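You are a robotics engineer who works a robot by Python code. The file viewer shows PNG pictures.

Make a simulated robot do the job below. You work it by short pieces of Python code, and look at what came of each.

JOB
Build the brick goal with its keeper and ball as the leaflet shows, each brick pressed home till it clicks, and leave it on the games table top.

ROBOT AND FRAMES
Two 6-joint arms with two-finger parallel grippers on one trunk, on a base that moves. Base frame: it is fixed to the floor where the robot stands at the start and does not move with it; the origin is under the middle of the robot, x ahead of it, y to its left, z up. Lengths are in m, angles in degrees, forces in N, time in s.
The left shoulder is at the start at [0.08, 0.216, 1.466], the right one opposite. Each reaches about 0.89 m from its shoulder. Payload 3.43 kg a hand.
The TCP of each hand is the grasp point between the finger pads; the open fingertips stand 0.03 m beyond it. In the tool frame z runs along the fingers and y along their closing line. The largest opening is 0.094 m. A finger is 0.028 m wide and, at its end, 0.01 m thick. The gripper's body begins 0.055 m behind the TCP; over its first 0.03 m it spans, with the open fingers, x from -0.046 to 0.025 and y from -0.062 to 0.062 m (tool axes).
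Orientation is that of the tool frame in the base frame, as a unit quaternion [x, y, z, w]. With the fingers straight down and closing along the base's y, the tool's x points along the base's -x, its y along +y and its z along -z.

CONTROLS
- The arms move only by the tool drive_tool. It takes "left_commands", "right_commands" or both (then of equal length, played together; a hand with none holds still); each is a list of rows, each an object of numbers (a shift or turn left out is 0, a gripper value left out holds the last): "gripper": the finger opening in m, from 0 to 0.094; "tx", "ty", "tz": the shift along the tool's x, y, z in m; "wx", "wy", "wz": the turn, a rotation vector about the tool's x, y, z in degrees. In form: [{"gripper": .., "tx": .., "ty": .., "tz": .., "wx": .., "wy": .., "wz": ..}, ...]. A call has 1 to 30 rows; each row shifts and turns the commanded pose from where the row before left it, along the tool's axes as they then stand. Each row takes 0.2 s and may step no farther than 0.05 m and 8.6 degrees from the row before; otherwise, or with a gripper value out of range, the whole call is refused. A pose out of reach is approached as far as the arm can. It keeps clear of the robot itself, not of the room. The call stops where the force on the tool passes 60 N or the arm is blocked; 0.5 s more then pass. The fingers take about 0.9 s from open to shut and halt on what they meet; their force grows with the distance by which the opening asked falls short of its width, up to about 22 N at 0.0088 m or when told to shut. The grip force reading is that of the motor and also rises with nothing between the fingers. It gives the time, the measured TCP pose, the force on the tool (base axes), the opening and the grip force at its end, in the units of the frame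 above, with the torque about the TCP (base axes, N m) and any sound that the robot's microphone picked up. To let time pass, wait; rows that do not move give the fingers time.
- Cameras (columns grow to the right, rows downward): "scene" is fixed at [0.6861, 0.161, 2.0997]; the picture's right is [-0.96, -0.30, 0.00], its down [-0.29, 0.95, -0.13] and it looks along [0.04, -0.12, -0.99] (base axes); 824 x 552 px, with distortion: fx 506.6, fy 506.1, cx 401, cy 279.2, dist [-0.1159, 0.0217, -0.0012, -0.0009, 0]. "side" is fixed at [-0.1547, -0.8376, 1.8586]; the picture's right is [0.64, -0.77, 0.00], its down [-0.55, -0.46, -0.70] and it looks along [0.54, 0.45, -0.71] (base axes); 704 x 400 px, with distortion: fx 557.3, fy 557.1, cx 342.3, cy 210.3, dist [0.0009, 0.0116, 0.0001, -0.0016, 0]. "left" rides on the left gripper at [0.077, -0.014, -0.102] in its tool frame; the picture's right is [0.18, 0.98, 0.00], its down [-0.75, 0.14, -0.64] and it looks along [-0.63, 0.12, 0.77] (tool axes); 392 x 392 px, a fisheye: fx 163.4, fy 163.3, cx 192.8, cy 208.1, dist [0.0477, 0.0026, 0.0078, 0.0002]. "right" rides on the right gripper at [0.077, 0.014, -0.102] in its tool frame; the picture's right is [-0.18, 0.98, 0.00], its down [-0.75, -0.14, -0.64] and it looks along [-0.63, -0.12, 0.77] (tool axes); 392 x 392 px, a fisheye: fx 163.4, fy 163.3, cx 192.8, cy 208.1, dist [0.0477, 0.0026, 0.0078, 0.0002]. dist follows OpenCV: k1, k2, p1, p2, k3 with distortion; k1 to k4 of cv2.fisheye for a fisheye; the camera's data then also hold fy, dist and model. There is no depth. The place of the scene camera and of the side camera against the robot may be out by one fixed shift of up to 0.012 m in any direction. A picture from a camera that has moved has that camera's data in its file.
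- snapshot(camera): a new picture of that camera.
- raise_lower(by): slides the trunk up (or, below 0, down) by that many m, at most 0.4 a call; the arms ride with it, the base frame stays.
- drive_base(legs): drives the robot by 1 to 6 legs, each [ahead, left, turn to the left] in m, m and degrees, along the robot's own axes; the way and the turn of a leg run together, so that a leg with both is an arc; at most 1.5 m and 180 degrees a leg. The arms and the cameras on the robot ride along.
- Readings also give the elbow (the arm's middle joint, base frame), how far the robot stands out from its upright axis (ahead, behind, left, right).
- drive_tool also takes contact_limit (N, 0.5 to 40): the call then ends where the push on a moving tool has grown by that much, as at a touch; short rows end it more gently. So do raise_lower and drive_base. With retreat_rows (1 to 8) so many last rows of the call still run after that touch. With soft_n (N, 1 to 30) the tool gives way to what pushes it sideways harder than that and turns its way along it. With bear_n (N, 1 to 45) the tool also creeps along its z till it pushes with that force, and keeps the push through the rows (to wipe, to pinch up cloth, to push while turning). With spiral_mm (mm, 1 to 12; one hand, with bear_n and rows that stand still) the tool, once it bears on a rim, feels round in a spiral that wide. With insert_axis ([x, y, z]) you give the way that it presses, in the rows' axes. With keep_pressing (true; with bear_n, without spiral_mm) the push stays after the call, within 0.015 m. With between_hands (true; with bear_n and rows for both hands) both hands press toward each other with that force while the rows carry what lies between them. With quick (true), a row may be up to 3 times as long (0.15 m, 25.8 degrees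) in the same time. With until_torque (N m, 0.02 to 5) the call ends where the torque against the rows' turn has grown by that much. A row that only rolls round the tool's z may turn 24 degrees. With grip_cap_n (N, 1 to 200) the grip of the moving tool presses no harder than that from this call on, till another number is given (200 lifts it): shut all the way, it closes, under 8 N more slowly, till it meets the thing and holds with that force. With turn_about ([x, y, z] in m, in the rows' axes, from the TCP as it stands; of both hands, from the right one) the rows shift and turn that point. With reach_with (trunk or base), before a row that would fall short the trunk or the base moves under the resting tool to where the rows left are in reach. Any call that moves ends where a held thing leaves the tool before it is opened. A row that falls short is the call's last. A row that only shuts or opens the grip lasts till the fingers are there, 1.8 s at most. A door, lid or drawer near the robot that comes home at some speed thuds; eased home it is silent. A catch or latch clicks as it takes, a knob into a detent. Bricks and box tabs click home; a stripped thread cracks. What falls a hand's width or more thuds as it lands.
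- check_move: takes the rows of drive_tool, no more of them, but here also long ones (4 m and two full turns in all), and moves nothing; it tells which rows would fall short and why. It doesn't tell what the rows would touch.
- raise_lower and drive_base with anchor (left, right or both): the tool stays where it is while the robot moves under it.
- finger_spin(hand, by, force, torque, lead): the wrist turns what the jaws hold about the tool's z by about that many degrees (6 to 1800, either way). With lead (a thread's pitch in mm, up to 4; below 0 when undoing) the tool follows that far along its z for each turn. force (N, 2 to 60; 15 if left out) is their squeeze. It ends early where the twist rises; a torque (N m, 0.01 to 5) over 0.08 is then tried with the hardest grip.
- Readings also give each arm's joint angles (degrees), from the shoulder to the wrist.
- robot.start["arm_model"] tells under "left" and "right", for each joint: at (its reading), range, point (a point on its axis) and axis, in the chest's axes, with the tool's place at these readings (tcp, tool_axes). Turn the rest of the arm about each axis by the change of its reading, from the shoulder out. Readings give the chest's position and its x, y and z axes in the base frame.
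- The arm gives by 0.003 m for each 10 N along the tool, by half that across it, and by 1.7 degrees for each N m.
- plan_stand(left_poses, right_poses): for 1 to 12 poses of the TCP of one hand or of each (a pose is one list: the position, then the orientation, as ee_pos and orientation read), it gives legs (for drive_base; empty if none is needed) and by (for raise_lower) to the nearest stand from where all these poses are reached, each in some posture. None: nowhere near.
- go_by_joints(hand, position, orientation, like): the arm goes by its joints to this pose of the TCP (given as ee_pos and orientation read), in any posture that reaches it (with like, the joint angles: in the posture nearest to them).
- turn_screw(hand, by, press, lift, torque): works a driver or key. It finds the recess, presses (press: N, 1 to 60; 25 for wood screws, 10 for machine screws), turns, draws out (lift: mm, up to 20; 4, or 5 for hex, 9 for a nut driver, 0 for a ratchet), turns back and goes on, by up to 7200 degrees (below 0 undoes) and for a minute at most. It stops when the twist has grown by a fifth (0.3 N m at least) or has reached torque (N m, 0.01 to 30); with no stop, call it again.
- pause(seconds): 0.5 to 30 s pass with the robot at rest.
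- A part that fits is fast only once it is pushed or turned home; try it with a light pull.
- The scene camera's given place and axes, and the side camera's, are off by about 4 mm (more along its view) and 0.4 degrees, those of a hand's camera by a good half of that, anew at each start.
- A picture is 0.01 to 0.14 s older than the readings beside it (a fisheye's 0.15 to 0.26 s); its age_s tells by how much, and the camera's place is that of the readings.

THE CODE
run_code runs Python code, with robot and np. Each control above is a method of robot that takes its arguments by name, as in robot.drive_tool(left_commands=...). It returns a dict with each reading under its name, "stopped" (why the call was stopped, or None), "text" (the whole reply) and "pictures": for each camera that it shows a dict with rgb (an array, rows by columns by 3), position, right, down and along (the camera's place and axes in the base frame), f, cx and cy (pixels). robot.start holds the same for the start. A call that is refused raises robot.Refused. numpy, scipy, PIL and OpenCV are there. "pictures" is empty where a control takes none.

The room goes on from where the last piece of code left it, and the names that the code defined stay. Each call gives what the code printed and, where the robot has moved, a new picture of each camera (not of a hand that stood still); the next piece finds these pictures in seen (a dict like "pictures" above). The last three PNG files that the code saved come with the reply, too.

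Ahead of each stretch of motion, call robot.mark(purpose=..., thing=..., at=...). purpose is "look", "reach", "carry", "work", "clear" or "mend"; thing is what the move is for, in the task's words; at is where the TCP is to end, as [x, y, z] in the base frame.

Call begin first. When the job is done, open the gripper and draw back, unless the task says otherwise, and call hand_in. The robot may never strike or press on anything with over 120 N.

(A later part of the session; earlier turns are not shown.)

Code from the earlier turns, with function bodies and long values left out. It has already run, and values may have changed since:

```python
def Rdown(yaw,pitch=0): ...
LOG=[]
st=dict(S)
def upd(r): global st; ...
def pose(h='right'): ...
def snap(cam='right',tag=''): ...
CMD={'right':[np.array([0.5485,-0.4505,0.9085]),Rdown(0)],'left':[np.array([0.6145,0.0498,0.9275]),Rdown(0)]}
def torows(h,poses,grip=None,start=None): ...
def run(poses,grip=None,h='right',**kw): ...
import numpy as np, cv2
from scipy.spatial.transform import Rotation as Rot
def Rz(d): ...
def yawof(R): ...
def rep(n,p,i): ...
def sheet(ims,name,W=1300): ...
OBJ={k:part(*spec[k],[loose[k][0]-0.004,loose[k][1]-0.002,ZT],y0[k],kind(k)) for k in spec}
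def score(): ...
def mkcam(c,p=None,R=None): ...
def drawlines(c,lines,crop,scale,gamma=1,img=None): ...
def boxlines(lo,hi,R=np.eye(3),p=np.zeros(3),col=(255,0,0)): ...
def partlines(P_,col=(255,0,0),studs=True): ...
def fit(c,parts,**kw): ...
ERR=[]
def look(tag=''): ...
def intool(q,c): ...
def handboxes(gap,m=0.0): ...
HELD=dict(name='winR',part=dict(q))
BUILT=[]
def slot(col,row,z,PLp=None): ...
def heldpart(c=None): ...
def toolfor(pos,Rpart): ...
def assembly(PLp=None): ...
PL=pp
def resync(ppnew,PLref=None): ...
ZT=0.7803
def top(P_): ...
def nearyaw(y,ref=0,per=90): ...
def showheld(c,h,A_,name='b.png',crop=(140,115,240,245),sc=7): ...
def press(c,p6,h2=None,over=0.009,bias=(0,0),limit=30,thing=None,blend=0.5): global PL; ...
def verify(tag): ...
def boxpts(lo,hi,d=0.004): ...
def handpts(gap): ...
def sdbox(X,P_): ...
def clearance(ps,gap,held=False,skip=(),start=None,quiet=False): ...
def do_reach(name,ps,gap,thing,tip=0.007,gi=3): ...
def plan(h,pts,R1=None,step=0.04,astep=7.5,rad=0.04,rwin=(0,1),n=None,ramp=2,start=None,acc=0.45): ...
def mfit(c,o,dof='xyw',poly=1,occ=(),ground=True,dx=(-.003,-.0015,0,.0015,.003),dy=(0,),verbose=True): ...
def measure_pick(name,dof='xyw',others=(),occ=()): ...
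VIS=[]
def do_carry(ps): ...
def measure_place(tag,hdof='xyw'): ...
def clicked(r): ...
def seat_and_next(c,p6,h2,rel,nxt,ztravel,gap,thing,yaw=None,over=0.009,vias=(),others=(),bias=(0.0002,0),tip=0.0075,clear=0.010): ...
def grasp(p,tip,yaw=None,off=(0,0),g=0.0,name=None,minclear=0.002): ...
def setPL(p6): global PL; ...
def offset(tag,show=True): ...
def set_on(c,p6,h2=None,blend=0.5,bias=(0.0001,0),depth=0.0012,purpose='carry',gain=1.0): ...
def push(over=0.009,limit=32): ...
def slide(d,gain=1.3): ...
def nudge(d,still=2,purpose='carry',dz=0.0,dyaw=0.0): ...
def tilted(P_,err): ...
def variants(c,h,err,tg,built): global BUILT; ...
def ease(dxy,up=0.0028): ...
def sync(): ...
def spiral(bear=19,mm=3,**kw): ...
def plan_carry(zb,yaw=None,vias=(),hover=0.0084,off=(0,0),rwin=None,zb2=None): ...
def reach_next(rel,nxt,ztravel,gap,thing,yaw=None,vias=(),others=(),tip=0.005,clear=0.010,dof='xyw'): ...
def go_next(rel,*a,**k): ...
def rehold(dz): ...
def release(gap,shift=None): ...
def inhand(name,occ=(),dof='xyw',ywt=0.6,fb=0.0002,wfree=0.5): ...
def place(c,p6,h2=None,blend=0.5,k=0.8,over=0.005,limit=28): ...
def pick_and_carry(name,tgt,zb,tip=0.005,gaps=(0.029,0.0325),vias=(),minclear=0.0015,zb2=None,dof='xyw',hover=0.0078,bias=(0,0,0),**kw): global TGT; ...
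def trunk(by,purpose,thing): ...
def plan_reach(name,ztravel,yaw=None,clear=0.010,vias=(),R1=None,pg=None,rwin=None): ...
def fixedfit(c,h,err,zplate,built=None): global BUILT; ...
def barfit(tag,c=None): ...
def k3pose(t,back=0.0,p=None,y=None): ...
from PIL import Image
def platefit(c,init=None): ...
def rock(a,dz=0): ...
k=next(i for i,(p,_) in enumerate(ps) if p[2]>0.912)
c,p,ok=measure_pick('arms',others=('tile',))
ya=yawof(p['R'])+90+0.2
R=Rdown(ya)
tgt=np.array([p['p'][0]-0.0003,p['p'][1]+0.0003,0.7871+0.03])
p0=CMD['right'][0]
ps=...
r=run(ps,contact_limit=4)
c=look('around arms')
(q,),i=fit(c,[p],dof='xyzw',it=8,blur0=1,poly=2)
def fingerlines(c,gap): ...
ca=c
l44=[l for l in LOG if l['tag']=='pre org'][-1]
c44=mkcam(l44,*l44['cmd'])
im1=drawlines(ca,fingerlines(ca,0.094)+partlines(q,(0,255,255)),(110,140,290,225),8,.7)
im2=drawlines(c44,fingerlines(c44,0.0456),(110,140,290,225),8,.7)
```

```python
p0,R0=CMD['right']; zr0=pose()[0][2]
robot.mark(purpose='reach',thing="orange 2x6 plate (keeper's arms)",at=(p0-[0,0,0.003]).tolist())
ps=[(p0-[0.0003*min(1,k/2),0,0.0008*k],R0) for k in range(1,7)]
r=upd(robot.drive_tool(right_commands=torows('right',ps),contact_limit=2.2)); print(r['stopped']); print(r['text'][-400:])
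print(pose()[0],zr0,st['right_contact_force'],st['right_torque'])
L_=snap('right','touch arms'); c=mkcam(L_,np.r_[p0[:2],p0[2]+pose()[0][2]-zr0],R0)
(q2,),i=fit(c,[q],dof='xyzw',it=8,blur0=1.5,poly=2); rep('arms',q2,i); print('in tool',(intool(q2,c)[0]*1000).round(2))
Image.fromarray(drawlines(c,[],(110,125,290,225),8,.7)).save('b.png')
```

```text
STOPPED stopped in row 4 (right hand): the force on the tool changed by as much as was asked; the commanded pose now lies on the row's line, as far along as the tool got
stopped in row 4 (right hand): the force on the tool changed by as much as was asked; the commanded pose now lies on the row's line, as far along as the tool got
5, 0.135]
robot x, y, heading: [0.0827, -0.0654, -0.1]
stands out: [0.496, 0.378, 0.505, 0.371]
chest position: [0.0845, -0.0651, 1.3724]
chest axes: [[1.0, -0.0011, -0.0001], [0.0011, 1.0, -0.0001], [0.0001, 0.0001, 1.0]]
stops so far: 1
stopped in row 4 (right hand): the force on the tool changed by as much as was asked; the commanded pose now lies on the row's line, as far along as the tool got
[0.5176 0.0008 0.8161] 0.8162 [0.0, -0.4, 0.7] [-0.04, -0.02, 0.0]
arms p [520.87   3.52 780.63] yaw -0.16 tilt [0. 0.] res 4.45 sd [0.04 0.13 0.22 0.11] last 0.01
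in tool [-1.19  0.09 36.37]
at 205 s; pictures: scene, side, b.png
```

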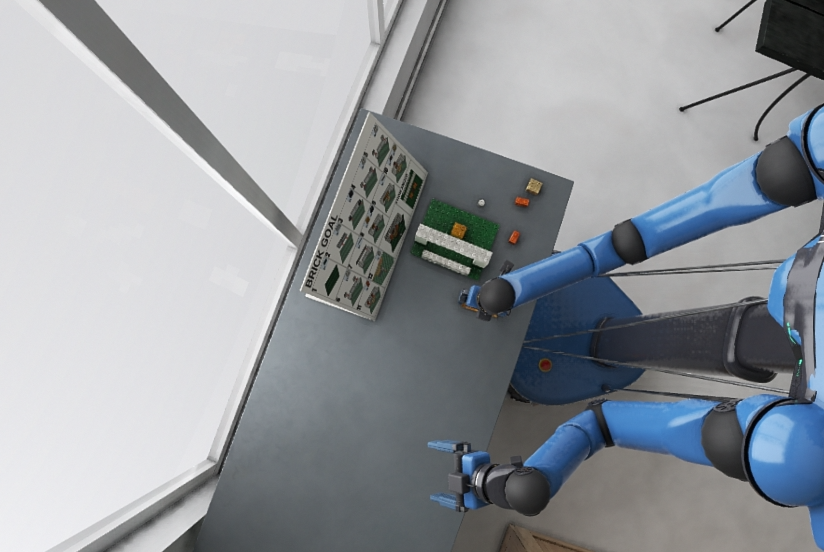

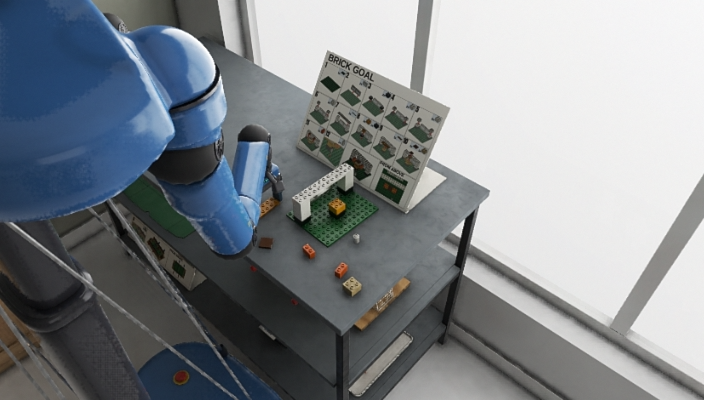

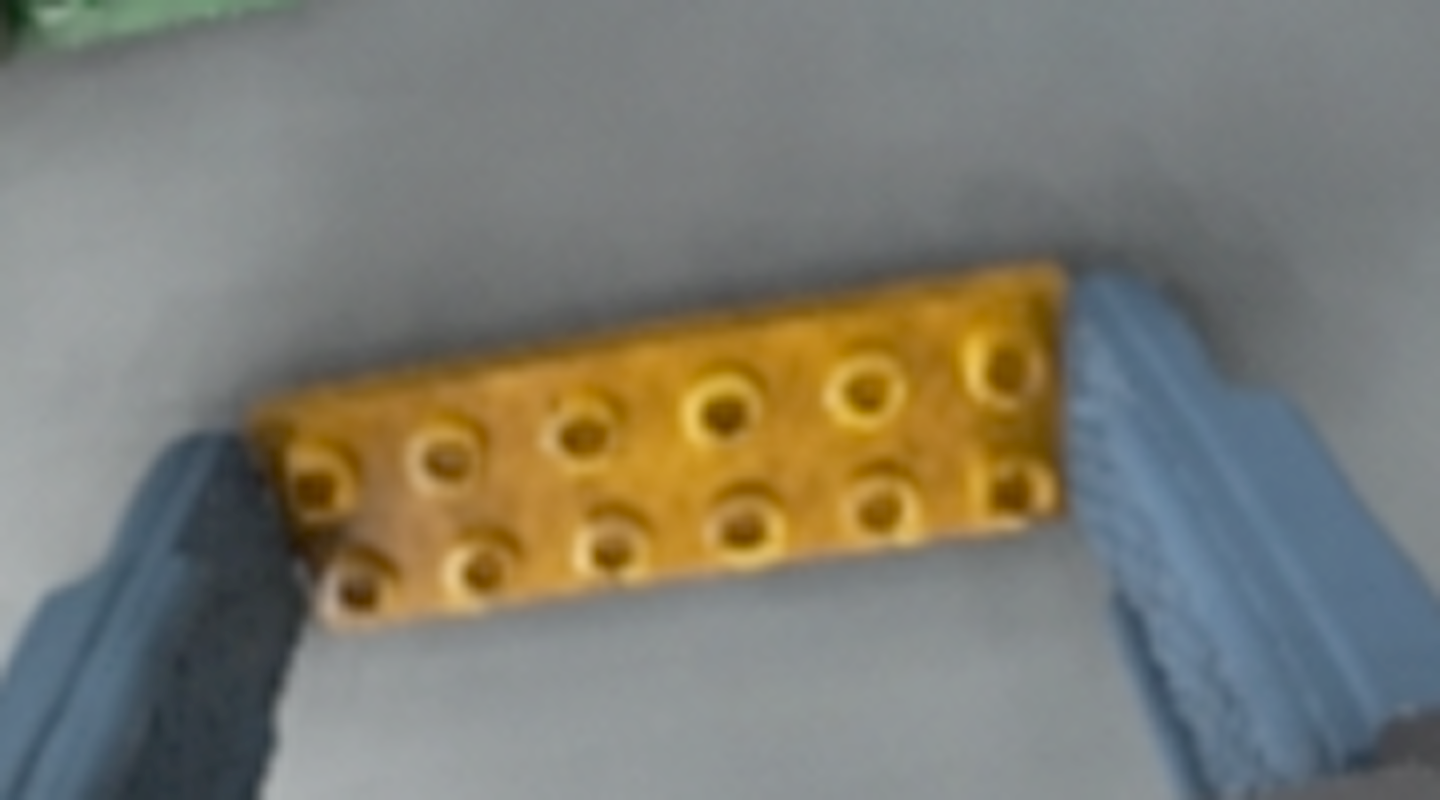

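```python
CMD['right']=[p0-[0.0003,0,0.0023],R0]
p1=CMD['right'][0]+[0,0,0.0007]
robot.mark(purpose='reach',thing="orange 2x6 plate (keeper's arms)",at=p1.tolist())
r=run([(p1,R0),(p1,R0)],grip={1:0.0})
c=look('grasp arms'); VIS.clear()
t=dict(q2); t['p']=np.r_[q2['p'][:2],0.7786]
(q3,),i=fit(c,[t],dof='xyzw',it=10,blur0=1.5,poly=2); rep('arms',q3,i); print('in tool',(intool(q3,c)[0]*1000).round(2))
(q4,),i4=fit(c,[q3],dof='xyzuvw',it=8,blur0=0,poly=2); rep('arms6',q4,i4)
sheet([i['vis']],'a.png',1200)
Image.fromarray(drawlines(c,[],(110,125,290,225),8,.7)).save('b.png')
```

```text
>> right joints allow a turn about the tool's z of: [220.0, -120.0] | stops so far: 1
t=206.6 pos [0.5188 0.0024 0.8162] err mm [-1.9  0.1  0.7] deg [0.   0.32 0.03] F [0.1, -0.1, 0.8] T [-0.03, 0.02, 0.05] gap 0.0889 grip 21.5 q [-38.7, 15.9, 0.0, 78.4, 0.2, -94.5, -51.4] chest [0.0845, -0.0651, 1.3725]
pose err [-1.03  0.36  1.35  0.08  0.32  0.11]
arms p [521.15   2.33 778.6 ] yaw -0.02 tilt [0. 0.] res 4.75 sd [0.05 0.13 0.23 0.12] last 0.0
in tool [ 0.  -0.5 36.9]
arms6 p [521.35   2.52 778.37] yaw -0.53 tilt [-1.12 -0.4 ] res 4.75 sd [0.08 0.19 0.24 0.56 0.38 0.21] last 0.01
at 207 s; pictures: scene, right, side, a.png, b.png
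```

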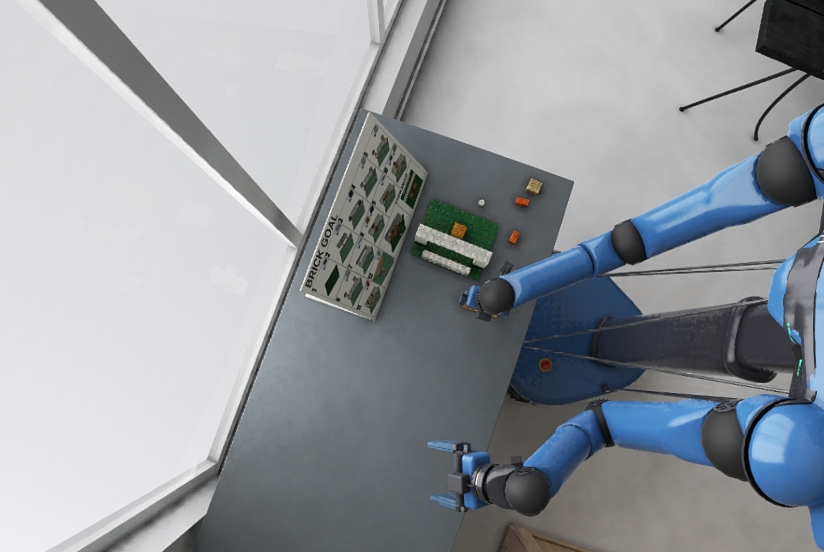

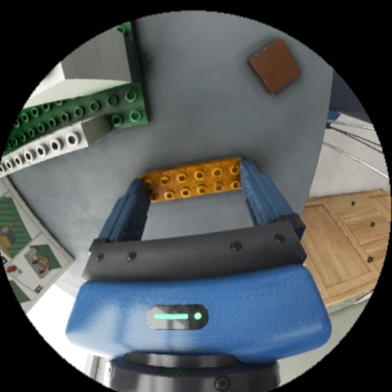

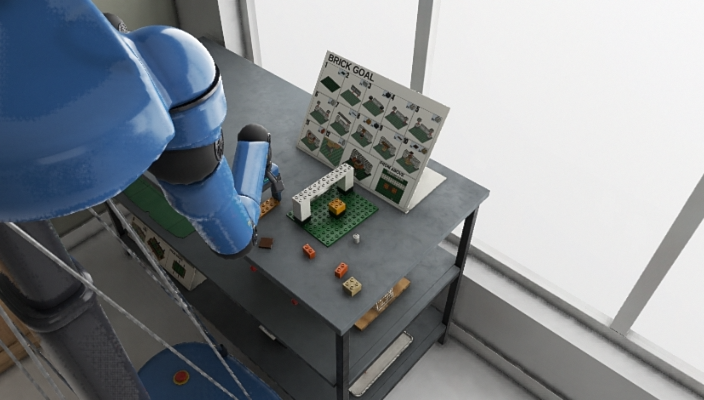

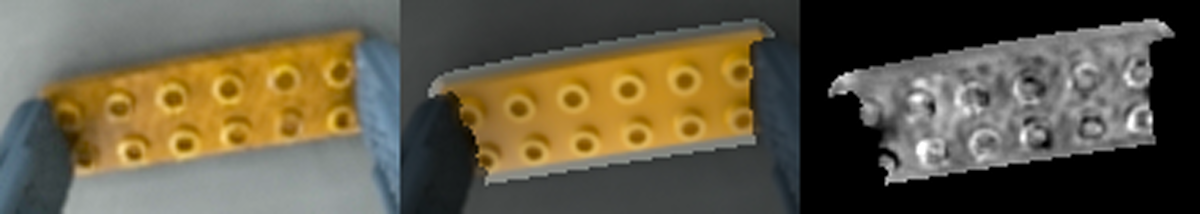

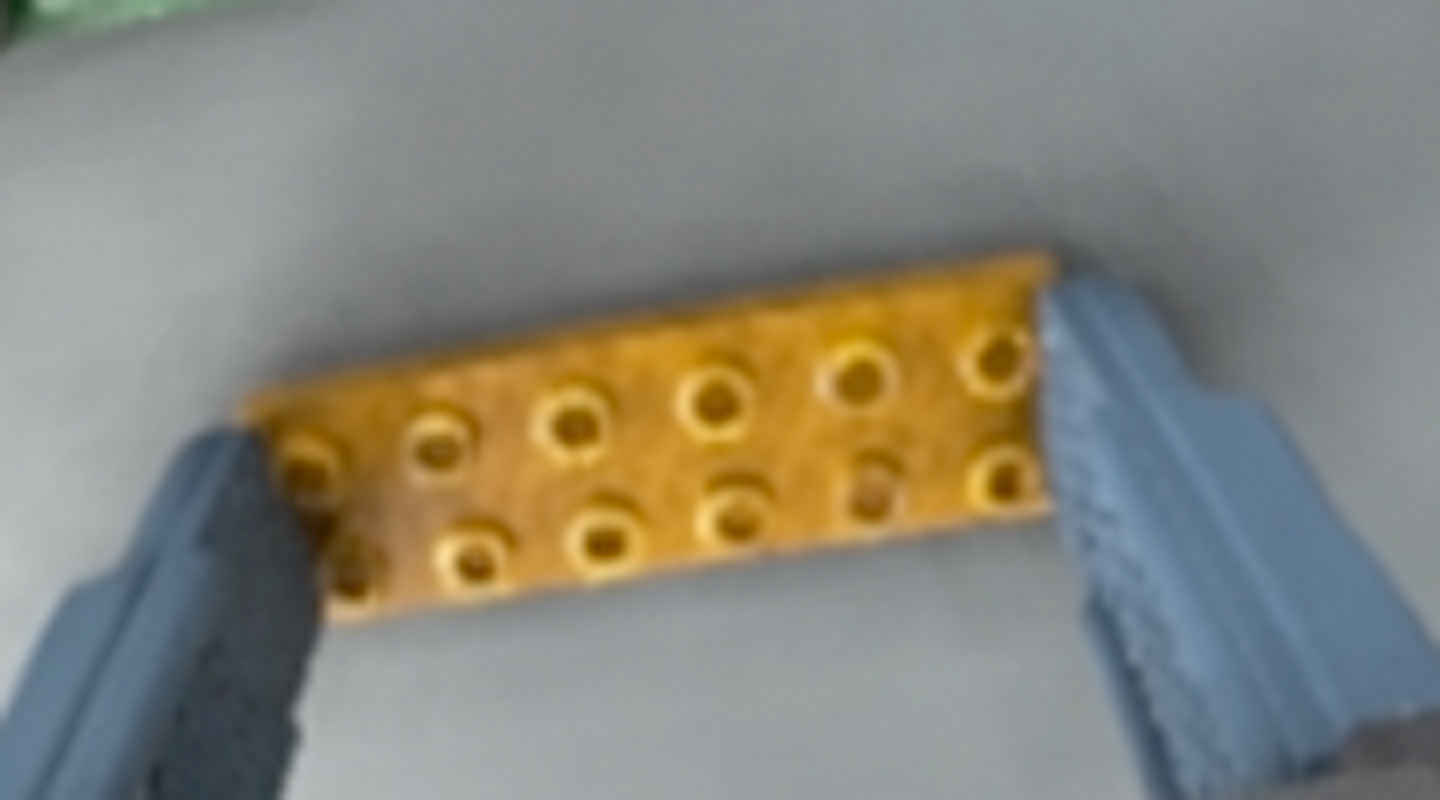

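```python
HELD.clear(); HELD.update(name='arms',part=dict(q3)); HELD['p'],HELD['R']=intool(q3,c)
TGT=dict(col=5.5,row=5.5,z=0.0384,yaw=0,thing="orange 2x6 plate (keeper's arms)",bias=np.array([0.0,0.0002,0])); PL['p'][2]=ZT-0.0005
pt,Rt=toolfor(slot(5.5,5.5,0.0384)+[0,0,0.0078],PL['R']); p0=CMD['right'][0]; print(pt)
pts=[np.r_[p0[:2],0.87],np.r_[0.535,-0.02,0.922],np.r_[pt[0]-0.003,pt[1]-0.006,0.922],pt+[0,-0.001,0.018],pt]
ps=plan('right',pts,Rt,rad=0.02,step=0.034,acc=0.28,rwin=(0.1,0.7)); ps=ps+[ps[-1]]*2; print(len(ps))
cl=clearance(ps,0.0889,held=True); assert cl>0.003
do_carry(ps)
c,p6,h2,ok=measure_place('preplace arms'); print(ok)
showheld(c,heldpart(c),assembly(p6)[1:],crop=(125,115,265,235),sc=6)
```

```text
[ 0.6327 -0.1618  0.8693]
18
clear mm: [('b_org', 3.4), ('b_bar', 11.0), ('b_w5', 17.3), ('b_w4', 18.8), ('b_w3', 20.2), ('b_w1', 20.7)]
  >> right joints allow a turn about the tool's z of: [240.0, -100.0] | stops so far: 1
t=210.3 pos [ 0.6301 -0.1621  0.8701] err mm [-2.6 -0.3  0.8] deg [ 0.08  0.08 -0.17] F [0.3, -0.1, -0.5] T [0.0, -0.03, 0.0] gap 0.0889 grip 22.1 q [-14.4, 20.8, 0.0, 80.9, 0.1, -101.7, -70.5] chest [0.0846, -0.0652, 1.3725]
pose err [-1.72  0.28  0.8   0.07  0.12 -0.08]
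plate6 p [ 633.53 -146.94  779.51] yaw -4.79 tilt [-0.31 -0.32] res 5.78 sd [0.05 0.05 0.21 0.18 0.12 0.04] last 0.17
slot moved [-1.26 -1.29 -0.39] held-slot [1.26 1.29 8.19] n 11033
held seen-pred [-0.06  0.07  0.  ] yaw 0.05 res 6.8
True
at 210 s; pictures: scene, right, side, c.png, b.png
```

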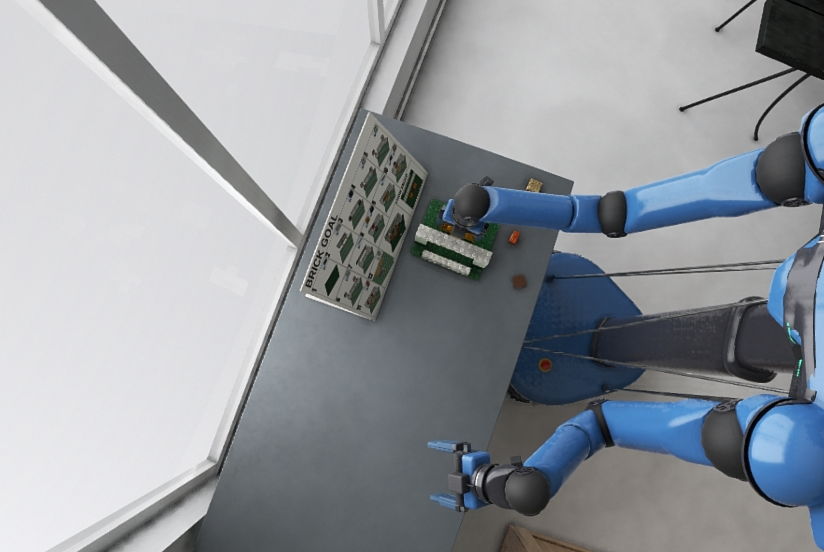

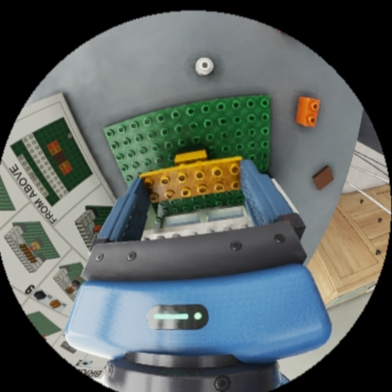

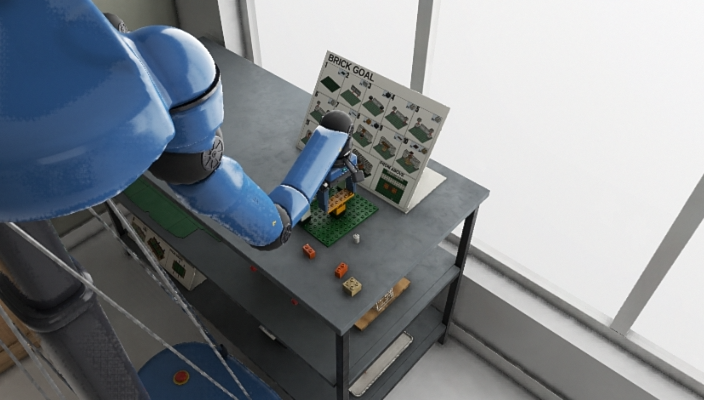

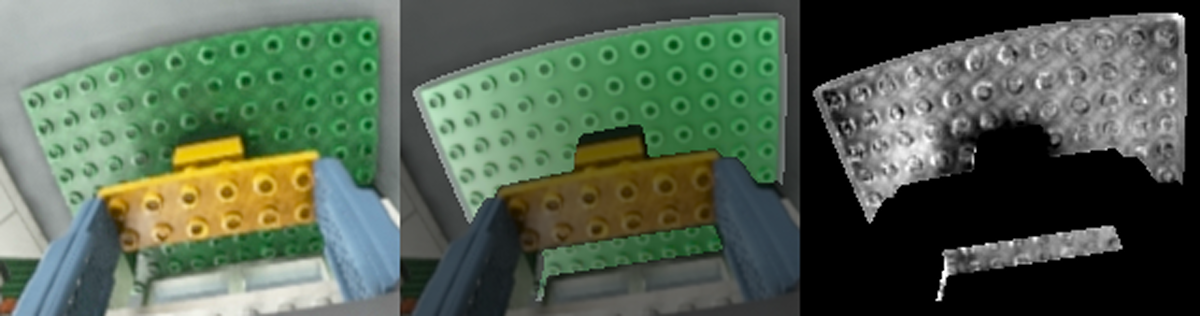

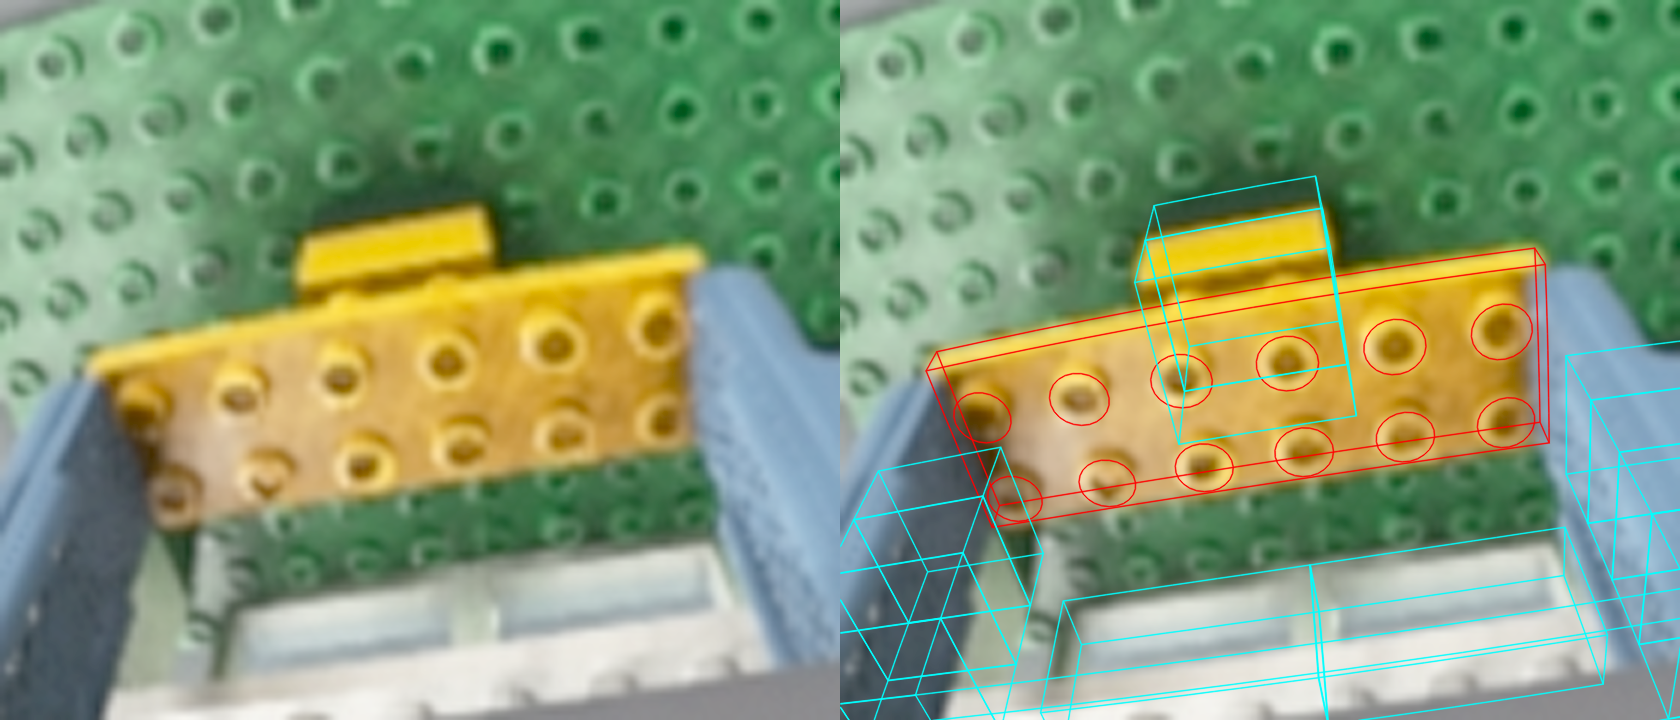

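```python
def subfit(c,p6,name,dof='xy'):
    A_=assembly(p6); j=[b['name'] for b in BUILT].index(name)+1; h=heldpart(c)
    out=[]
    for pol in(1,2):
        (q,),i=fit(c,[A_[j]],occ=[h]+A_[1:j]+A_[j+1:],dof=dof,it=8,blur0=0.5,poly=pol,ground=False); out.append(q['p']-A_[j]['p'])
        print(name,'seen-model',(out[-1]*1000).round(2),'res',round(i['mean'],1),'n',i['n'])
    return np.mean(out,0),i['vis']
e,v=subfit(c,p6,'org'); sheet([v],'a.png',900)
h=heldpart(c); A_=assembly(p6); oc=[h]+[OBJ[k] for k in OBJ if k!='arms']
for pr in(0.1,0.4):
    t=dict(p6); t['R']=Rot.from_rotvec(-ERR[-1][3:]*[1,1,0],degrees=True).as_matrix()@Rz(yawof(p6['R']))
    (pq,),i=fit(c,[t],occ=oc+A_[1:],dof='xyzw' if pr==0.1 else 'xyzuvw',poly=2,it=10,ss=2,blur0=0,prior=dict(u=pr,v=pr) if pr>0.1 else None); rep('pl',pq,i); print('  held-slot',((h['p']-slot(5.5,5.5,0.0384,pq))*1000).round(2))
# same check in the earlier picture where org was seated
```

```text
org seen-model [0.17 0.74 0.  ] res 2.7 n 330
org seen-model [0.16 0.73 0.  ] res 2.6 n 330
pl p [ 633.54 -147.03  779.41] yaw -4.8 tilt [-0.12  0.07] res 5.76 sd [0.05 0.04 0.13 0.03] last 0.01
  held-slot [1.09 1.07 8.17]
pl p [ 633.54 -146.97  779.53] yaw -4.79 tilt [-0.31 -0.25] res 5.75 sd [0.05 0.05 0.2  0.17 0.12 0.04] last 0.01
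  held-slot [1.24 1.26 8.14]
at 210 s; pictures: a.png
```

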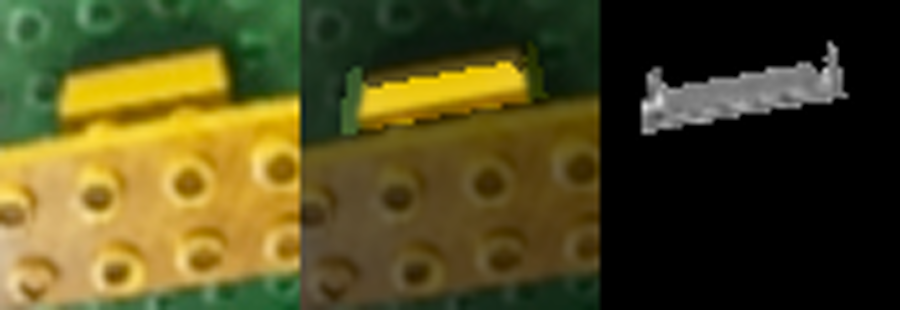

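```python
TGT['bias']=np.array([0.0001,0.0004,0])
place(c,p6,h2,k=0.0,over=0.0055)
```

```text
corr mm [-1.09 -0.93 -8.19] deg [0.   0.   0.06]
  >> right joints allow a turn about the tool's z of: [240.0, -100.0] | stops so far: 1
t=211.1 pos [ 0.6303 -0.163   0.8681] err mm [-1.3 -0.3  0.7] deg [ 0.08  0.08 -0.23] F [0.4, -0.4, -0.8] T [-0.02, 0.01, -0.01] gap 0.0889 grip 21.8 q [-14.3, 20.6, 0.0, 80.8, 0.1, -101.5, -70.6] chest [0.0846, -0.0652, 1.3725]
pose err [-0.87  0.87  0.89  0.1   0.13 -0.24]
held-slot [ 0.52 -0.38  7.3 ] yaw -0.11 res 5.6 n 10917
  >> right joints allow a turn about the tool's z of: [240.0, -100.0] | heard: click | stops so far: 1
t=213.0 pos [ 0.6296 -0.1599  0.8613] err mm [-1.7  2.1  6.7] deg [ 0.16 -0.01 -0.23] F [-2.2, -1.1, 10.4] T [0.03, 0.14, 0.04] gap 0.0889 grip 22.3 q [-14.4, 20.7, 0.0, 79.3, 0.1, -100.0, -70.6] chest [0.083, -0.0653, 1.3743]
grip-slot [-0.07  0.45 -0.24] seen-slot [-0.08  0.11  0.79] yaw 0.27
click True
at 213 s; pictures: scene, right, side, b.png
```

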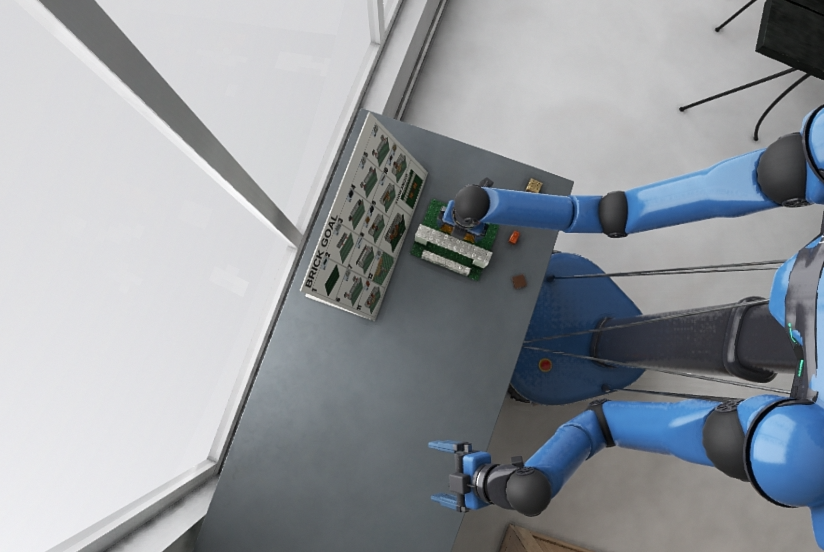

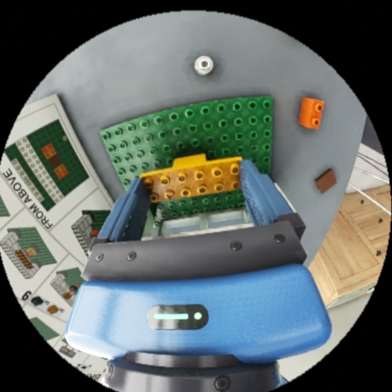

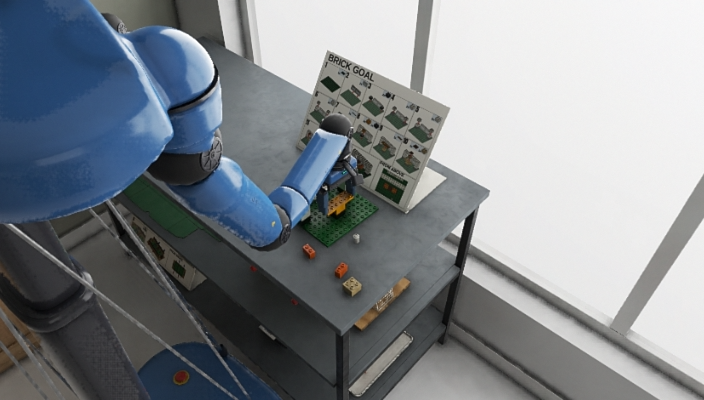

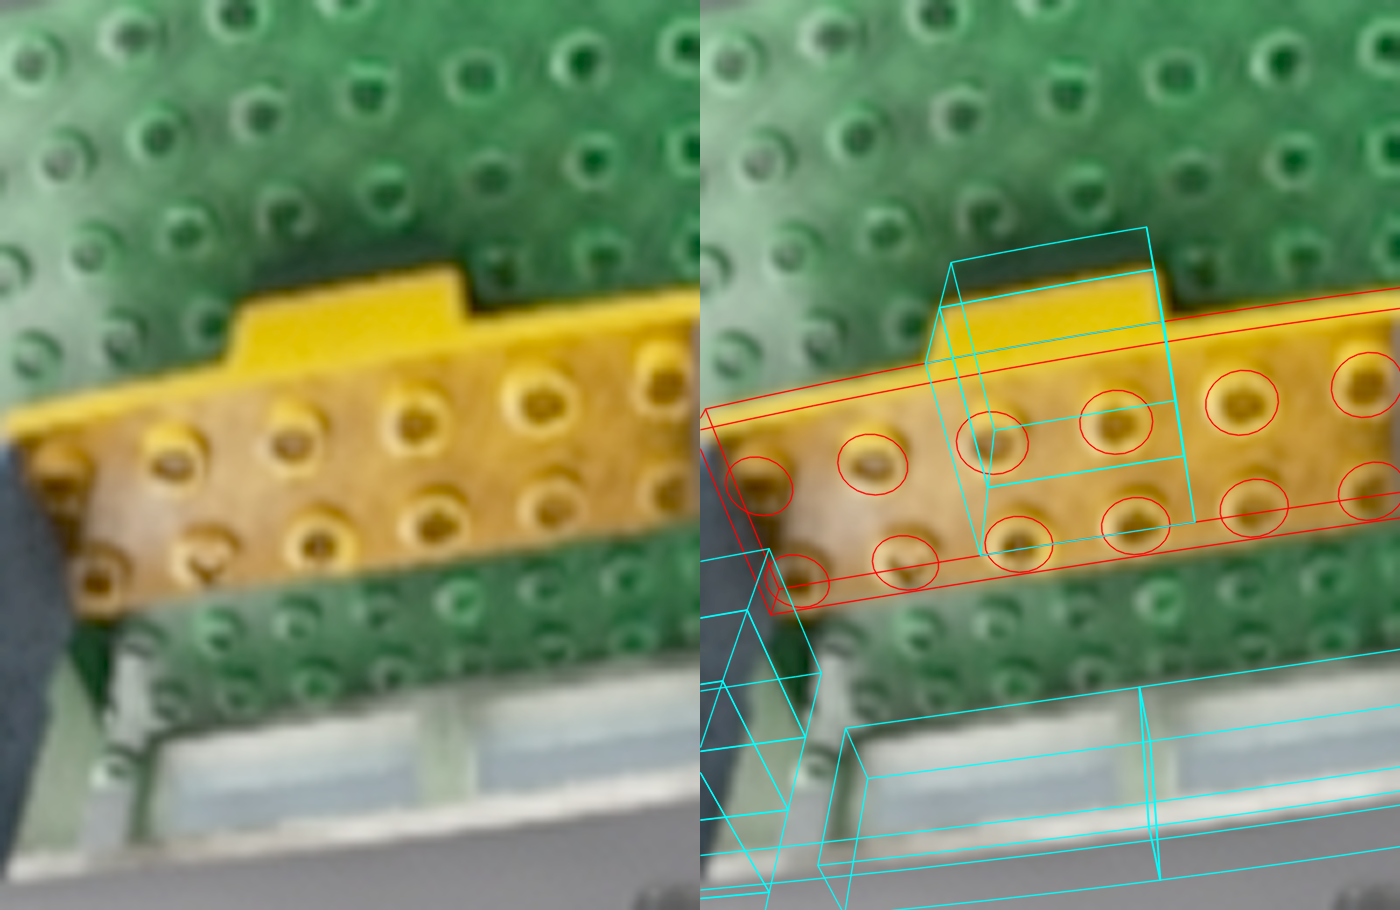

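```python
TGT['seat'][2]+=0.0006
release(0.094)
p0,R0=CMD['right']
ps=plan_reach('tan',p0[2]+0.016,yaw=yawof(OBJ['tan']['R'])+90); ps=ps+[ps[-1]]; print(len(ps))
k=next(i for i,(p,_) in enumerate(ps) if p[2]>p0[2]+0.012)
clearance(ps[k+1:],0.094,start=ps[k]); clearance(ps[k+1:],0.046,start=ps[k]); print([ (p*1000).round(1).tolist() for p,_ in ps[:5]],k)
assert clearance(ps[k+4:],0.046,start=ps[k+3])>0.005
do_reach('tan',ps,0.046,"tan 2x2 brick (keeper's head)",tip=0.006,gi=k+3)
c,p,ok=measure_pick('tan',others=('g2',)); print(ok)
```

```text
>> right joints allow a turn about the tool's z of: [240.0, -100.0] | stops so far: 1
t=213.8 pos [ 0.6292 -0.1599  0.8613] err mm [-2.1  2.1  0.9] deg [ 0.16 -0.01 -0.14] F [-1.3, -0.2, 0.6] T [0.0, 0.0, -0.01] gap 0.0941 grip 0.2 q [-14.4, 20.4, 0.0, 79.8, 0.1, -100.3, -70.6] chest [0.0848, -0.0648, 1.3743]
12
clear mm: [('b_arms', 11.4), ('b_org', 18.8), ('b_bar', 30.5), ('b_w3', 30.5), ('b_w5', 30.5), ('tan', 32.6)]
clear mm: [('b_arms', 11.4), ('tan', 12.2), ('b_org', 17.8), ('b_bar', 30.6), ('g2', 32.0), ('b_w5', 34.9)]
[[630.5, -163.0, 871.5], [621.5, -173.2, 876.4], [602.8, -194.4, 876.4], [581.0, -219.3, 876.4], [559.1, -244.2, 876.4]] 1
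clear mm: [('tan', 12.2), ('g2', 32.0), ('ball', 42.5), ('plate', 57.2), ('g1', 59.0), ('b_arms', 60.3)]
  >> right joints allow a turn about the tool's z of: [260.0, -70.0] | stops so far: 1
t=216.5 pos [ 0.4686 -0.3445  0.8454] err mm [-2.1  0.3  1.5] deg [-0.07  0.25  0.27] F [0.1, 0.0, 0.5] T [0.03, 0.02, -0.01] gap 0.046 grip 0.0 q [11.7, -6.7, 0.0, 110.8, 0.0, -104.2, -95.3] chest [0.0851, -0.0648, 1.3744]
pose err [-0.78  0.41  1.6   0.02  0.26  0.23]
tan p [ 470.97 -347.18  780.3 ] yaw 83.05 tilt [0. 0.] res 4.04 sd [0.05 0.08 0.24] last 0.02
   free z p [ 471.34 -345.84  777.5 ] yaw 82.83 tilt [0. 0.] res 3.86 sd [0.09 0.26 0.23 0.53] last 0.02
shift mm 2.4
  g2 p [ 491.59 -296.56  780.3 ] yaw 5.82 tilt [0. 0.] res 2.52 sd [0.09 0.15 0.55] last 0.03
True
at 216 s; pictures: scene, right, side, a.png
```

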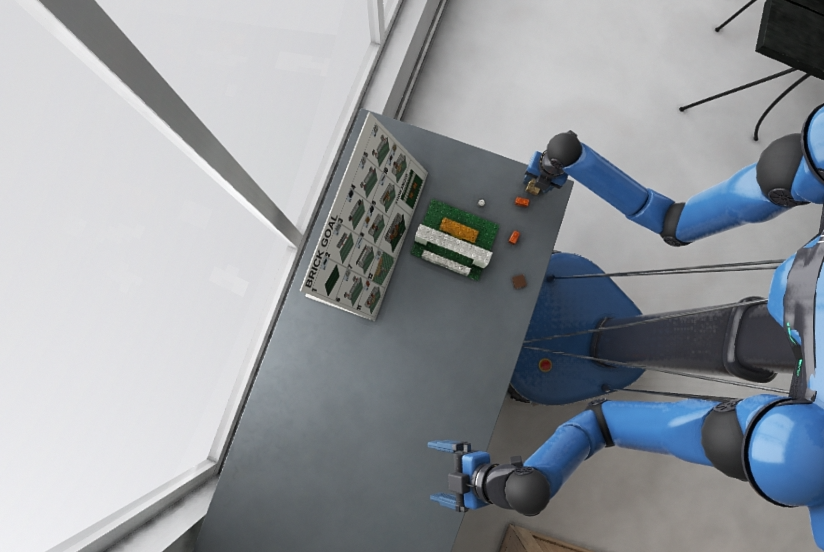

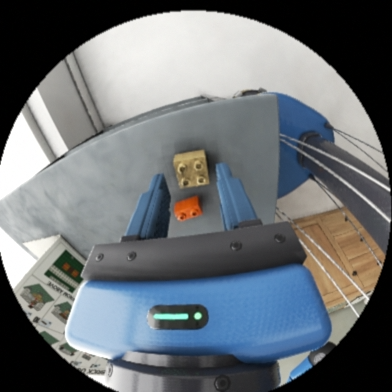

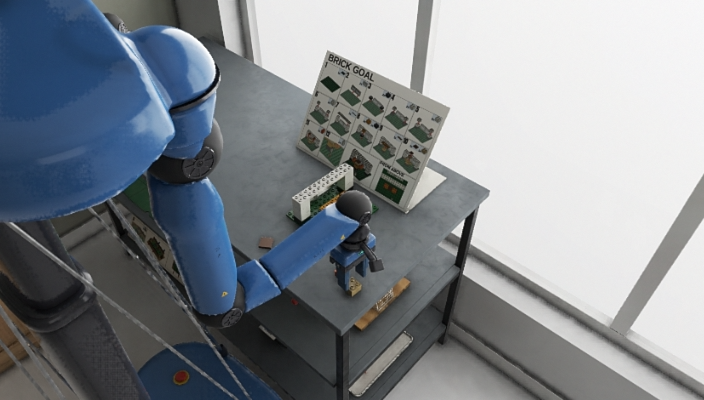

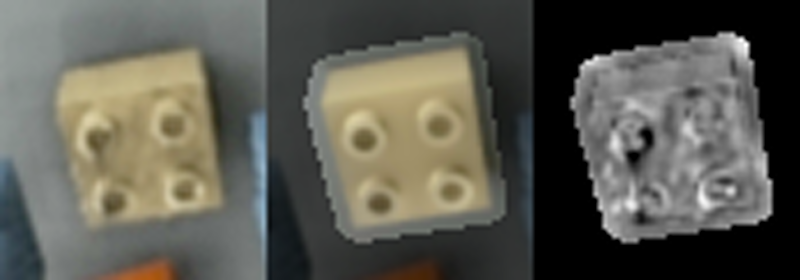

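```python
OBJ['tan']['p'][:2]=[0.4711,-0.3462]
c,p6,h2,ok=pick_and_carry('tan',dict(col=5.5,row=5.5,z=0.0448,yaw=90,thing="tan 2x2 brick (keeper's head)"),ZT+0.066,tip=0.0048,bias=(0.0,0.0004,0),hover=0.007); print(ok)
e,v=subfit(c,p6,'arms')
```

```text
clear mm: [('tan', 6.9), ('g2', 30.4), ('ball', 90.3), ('g1', 112.2), ('plate', 118.6), ('b_arms', 144.6)]
  >> right joints allow a turn about the tool's z of: [260.0, -70.0] | stops so far: 1
t=218.2 pos [ 0.4693 -0.3463  0.816 ] err mm [-1.8 -0.1  0.9] deg [ 0.02  0.32 -0.11] F [-0.2, -0.2, 0.4] T [-0.01, -0.02, 0.0] gap 0.0306 grip 21.6 q [12.0, -6.9, 0.0, 105.8, 0.0, -99.1, -95.1] chest [0.085, -0.0649, 1.3744]
pose err [-0.4  -0.09  1.15  0.05  0.31 -0.01]
tan held p [ 471.55 -346.43  780.3 ] yaw 83.29 tilt [0. 0.] res 3.47 sd [0.06 0.05 0.22] last 0.01
   free z p [ 471.85 -345.49  778.63] yaw 83.34 tilt [0. 0.] res 3.4 sd [0.1  0.24 0.22 0.41] last 0.01
dz 1.51 in tool [-0.69 -0.64 36.31] yaw vs aim 0.28
15
clear mm: [('b_arms', 2.6), ('b_org', 9.0), ('b_bar', 16.6), ('g2', 20.2), ('b_k3', 28.2), ('b_w5', 38.2)]
  >> right joints allow a turn about the tool's z of: [240.0, -100.0] | stops so far: 1
t=221.3 pos [ 0.6292 -0.1636  0.8761] err mm [-2.1 -0.2  1.3] deg [-0.15  0.33  0.02] F [-0.2, 0.0, -0.4] T [0.01, -0.01, 0.01] gap 0.0306 grip 21.8 q [-14.3, 20.7, 0.0, 82.0, -0.1, -102.9, -70.8] chest [0.0851, -0.0649, 1.3744]
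pose err [-1.54 -0.07  1.34 -0.1   0.29  0.04]
plate6 p [ 633.7  -145.35  779.7 ] yaw -5.04 tilt [-0.23 -0.25] res 5.99 sd [0.06 0.07 0.27 0.23 0.15 0.05] last 0.67
slot moved [ 0.14  1.62 -0.68] held-slot [-0.11 -1.22  7.68] n 9729
held seen-pred [0.08 0.19 0.  ] yaw 0.07 res 5.7
True
arms seen-model [0.03 0.6  0.  ] res 9.7 n 1360
arms seen-model [-0.04  0.51  0.  ] res 6.4 n 1371
at 221 s; pictures: scene, right, side, a.png, c.png, b.png
```

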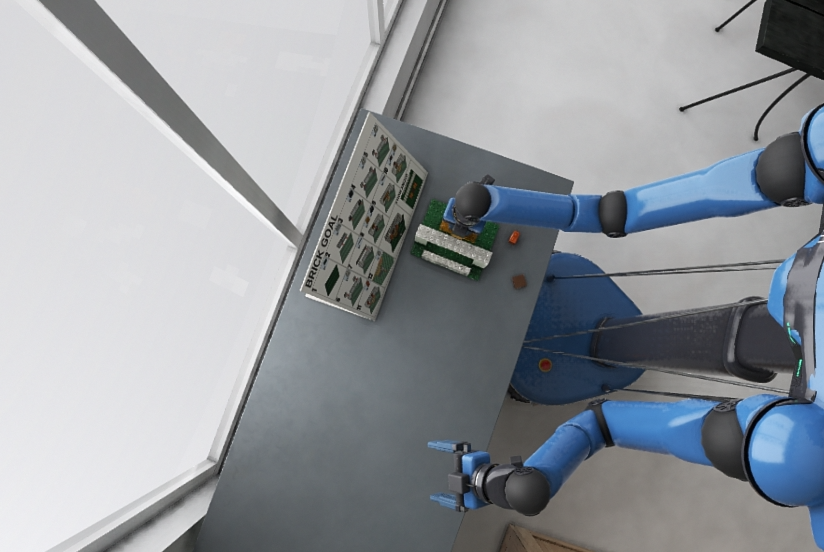

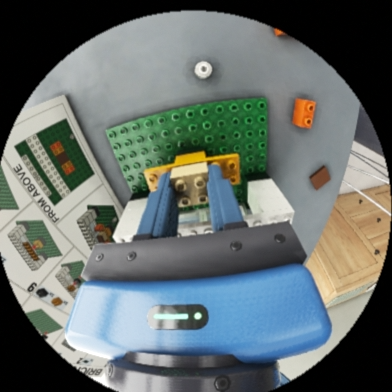

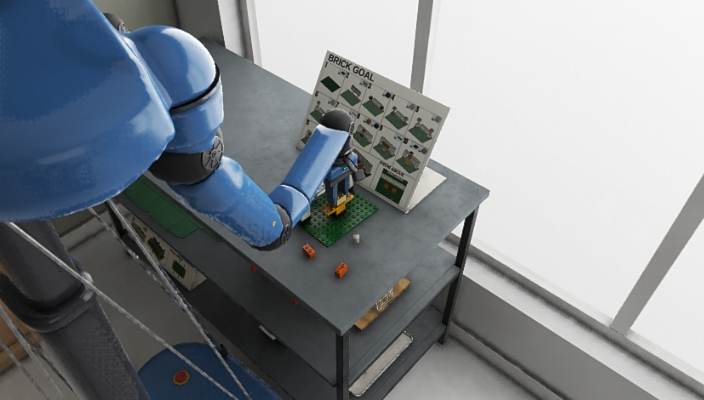

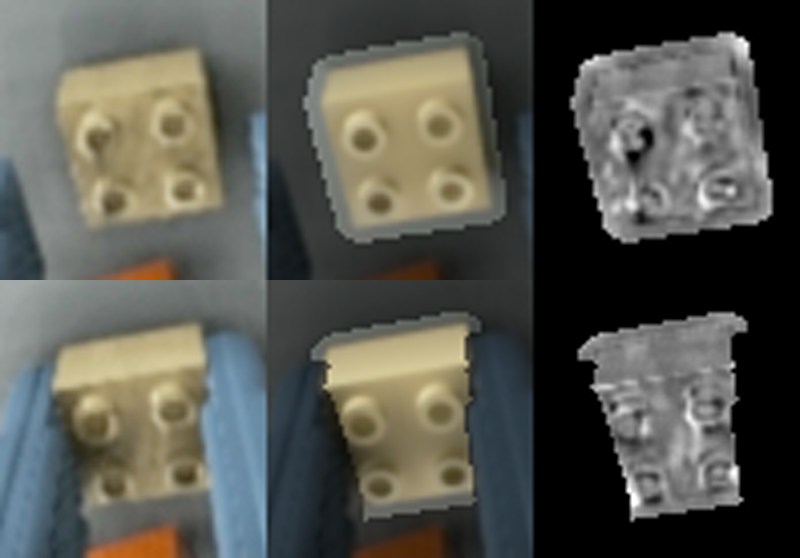

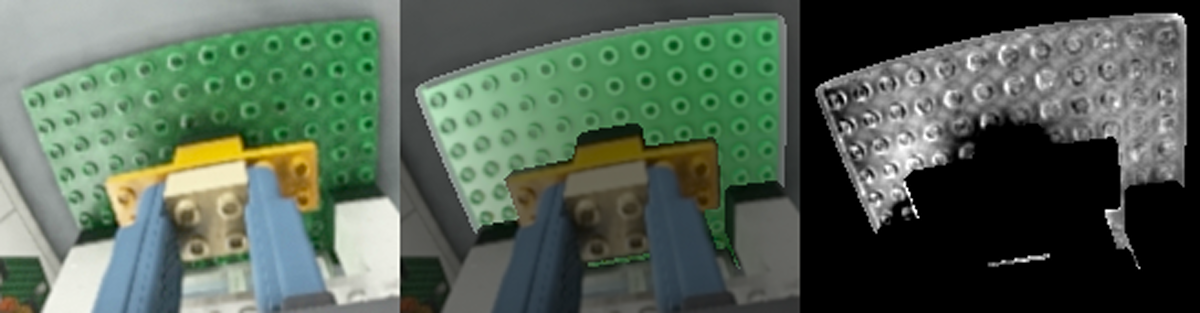

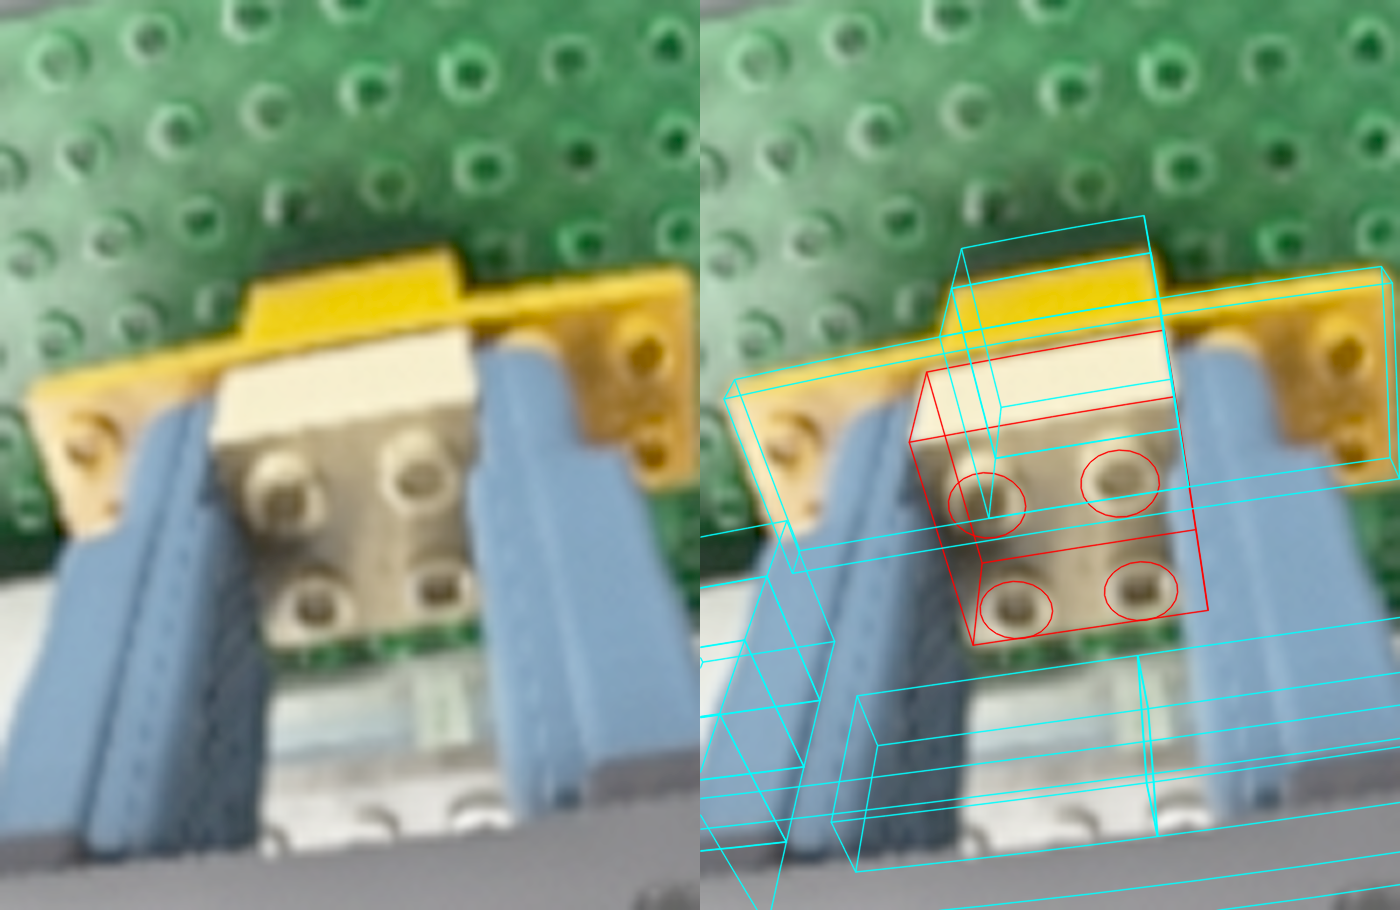

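```python
TGT['bias']=np.array([0.0,0.00045,0])
place(c,p6,h2,k=0.0,over=0.0055)
```

```text
corr mm [ 0.1   1.58 -7.68] deg [ 0.    0.   -0.25]
  >> right joints allow a turn about the tool's z of: [240.0, -100.0] | stops so far: 1
t=222.1 pos [ 0.629  -0.1621  0.874 ] err mm [-2.4 -0.3  0.6] deg [-0.22  0.42  0.26] F [-0.8, -0.8, -0.2] T [-0.02, 0.01, -0.02] gap 0.0306 grip 22.2 q [-14.5, 20.7, 0.0, 81.8, -0.1, -102.7, -70.6] chest [0.0851, -0.0648, 1.3744]
pose err [-1.63  0.    0.57 -0.15  0.35  0.26]
held-slot [-0.39  0.77  6.85] yaw 0.21 res 5.5 n 9893
  >> right joints allow a turn about the tool's z of: [240.0, -100.0] | heard: click | stops so far: 1
t=224.1 pos [ 0.6303 -0.1619  0.8664] err mm [-1.5  0.2  5.3] deg [ 0.25  0.23 -0.22] F [-0.8, 1.8, 7.4] T [0.03, 0.05, 0.05] gap 0.0306 grip 22.1 q [-14.2, 20.7, 0.0, 80.2, 0.2, -101.0, -70.4] chest [0.0828, -0.0654, 1.3738]
grip-slot [ 0.3   1.21 -1.54] seen-slot [ 0.41  1.28 -1.85] yaw 89.9
click True
at 224 s; pictures: scene, right, side, b.png
```

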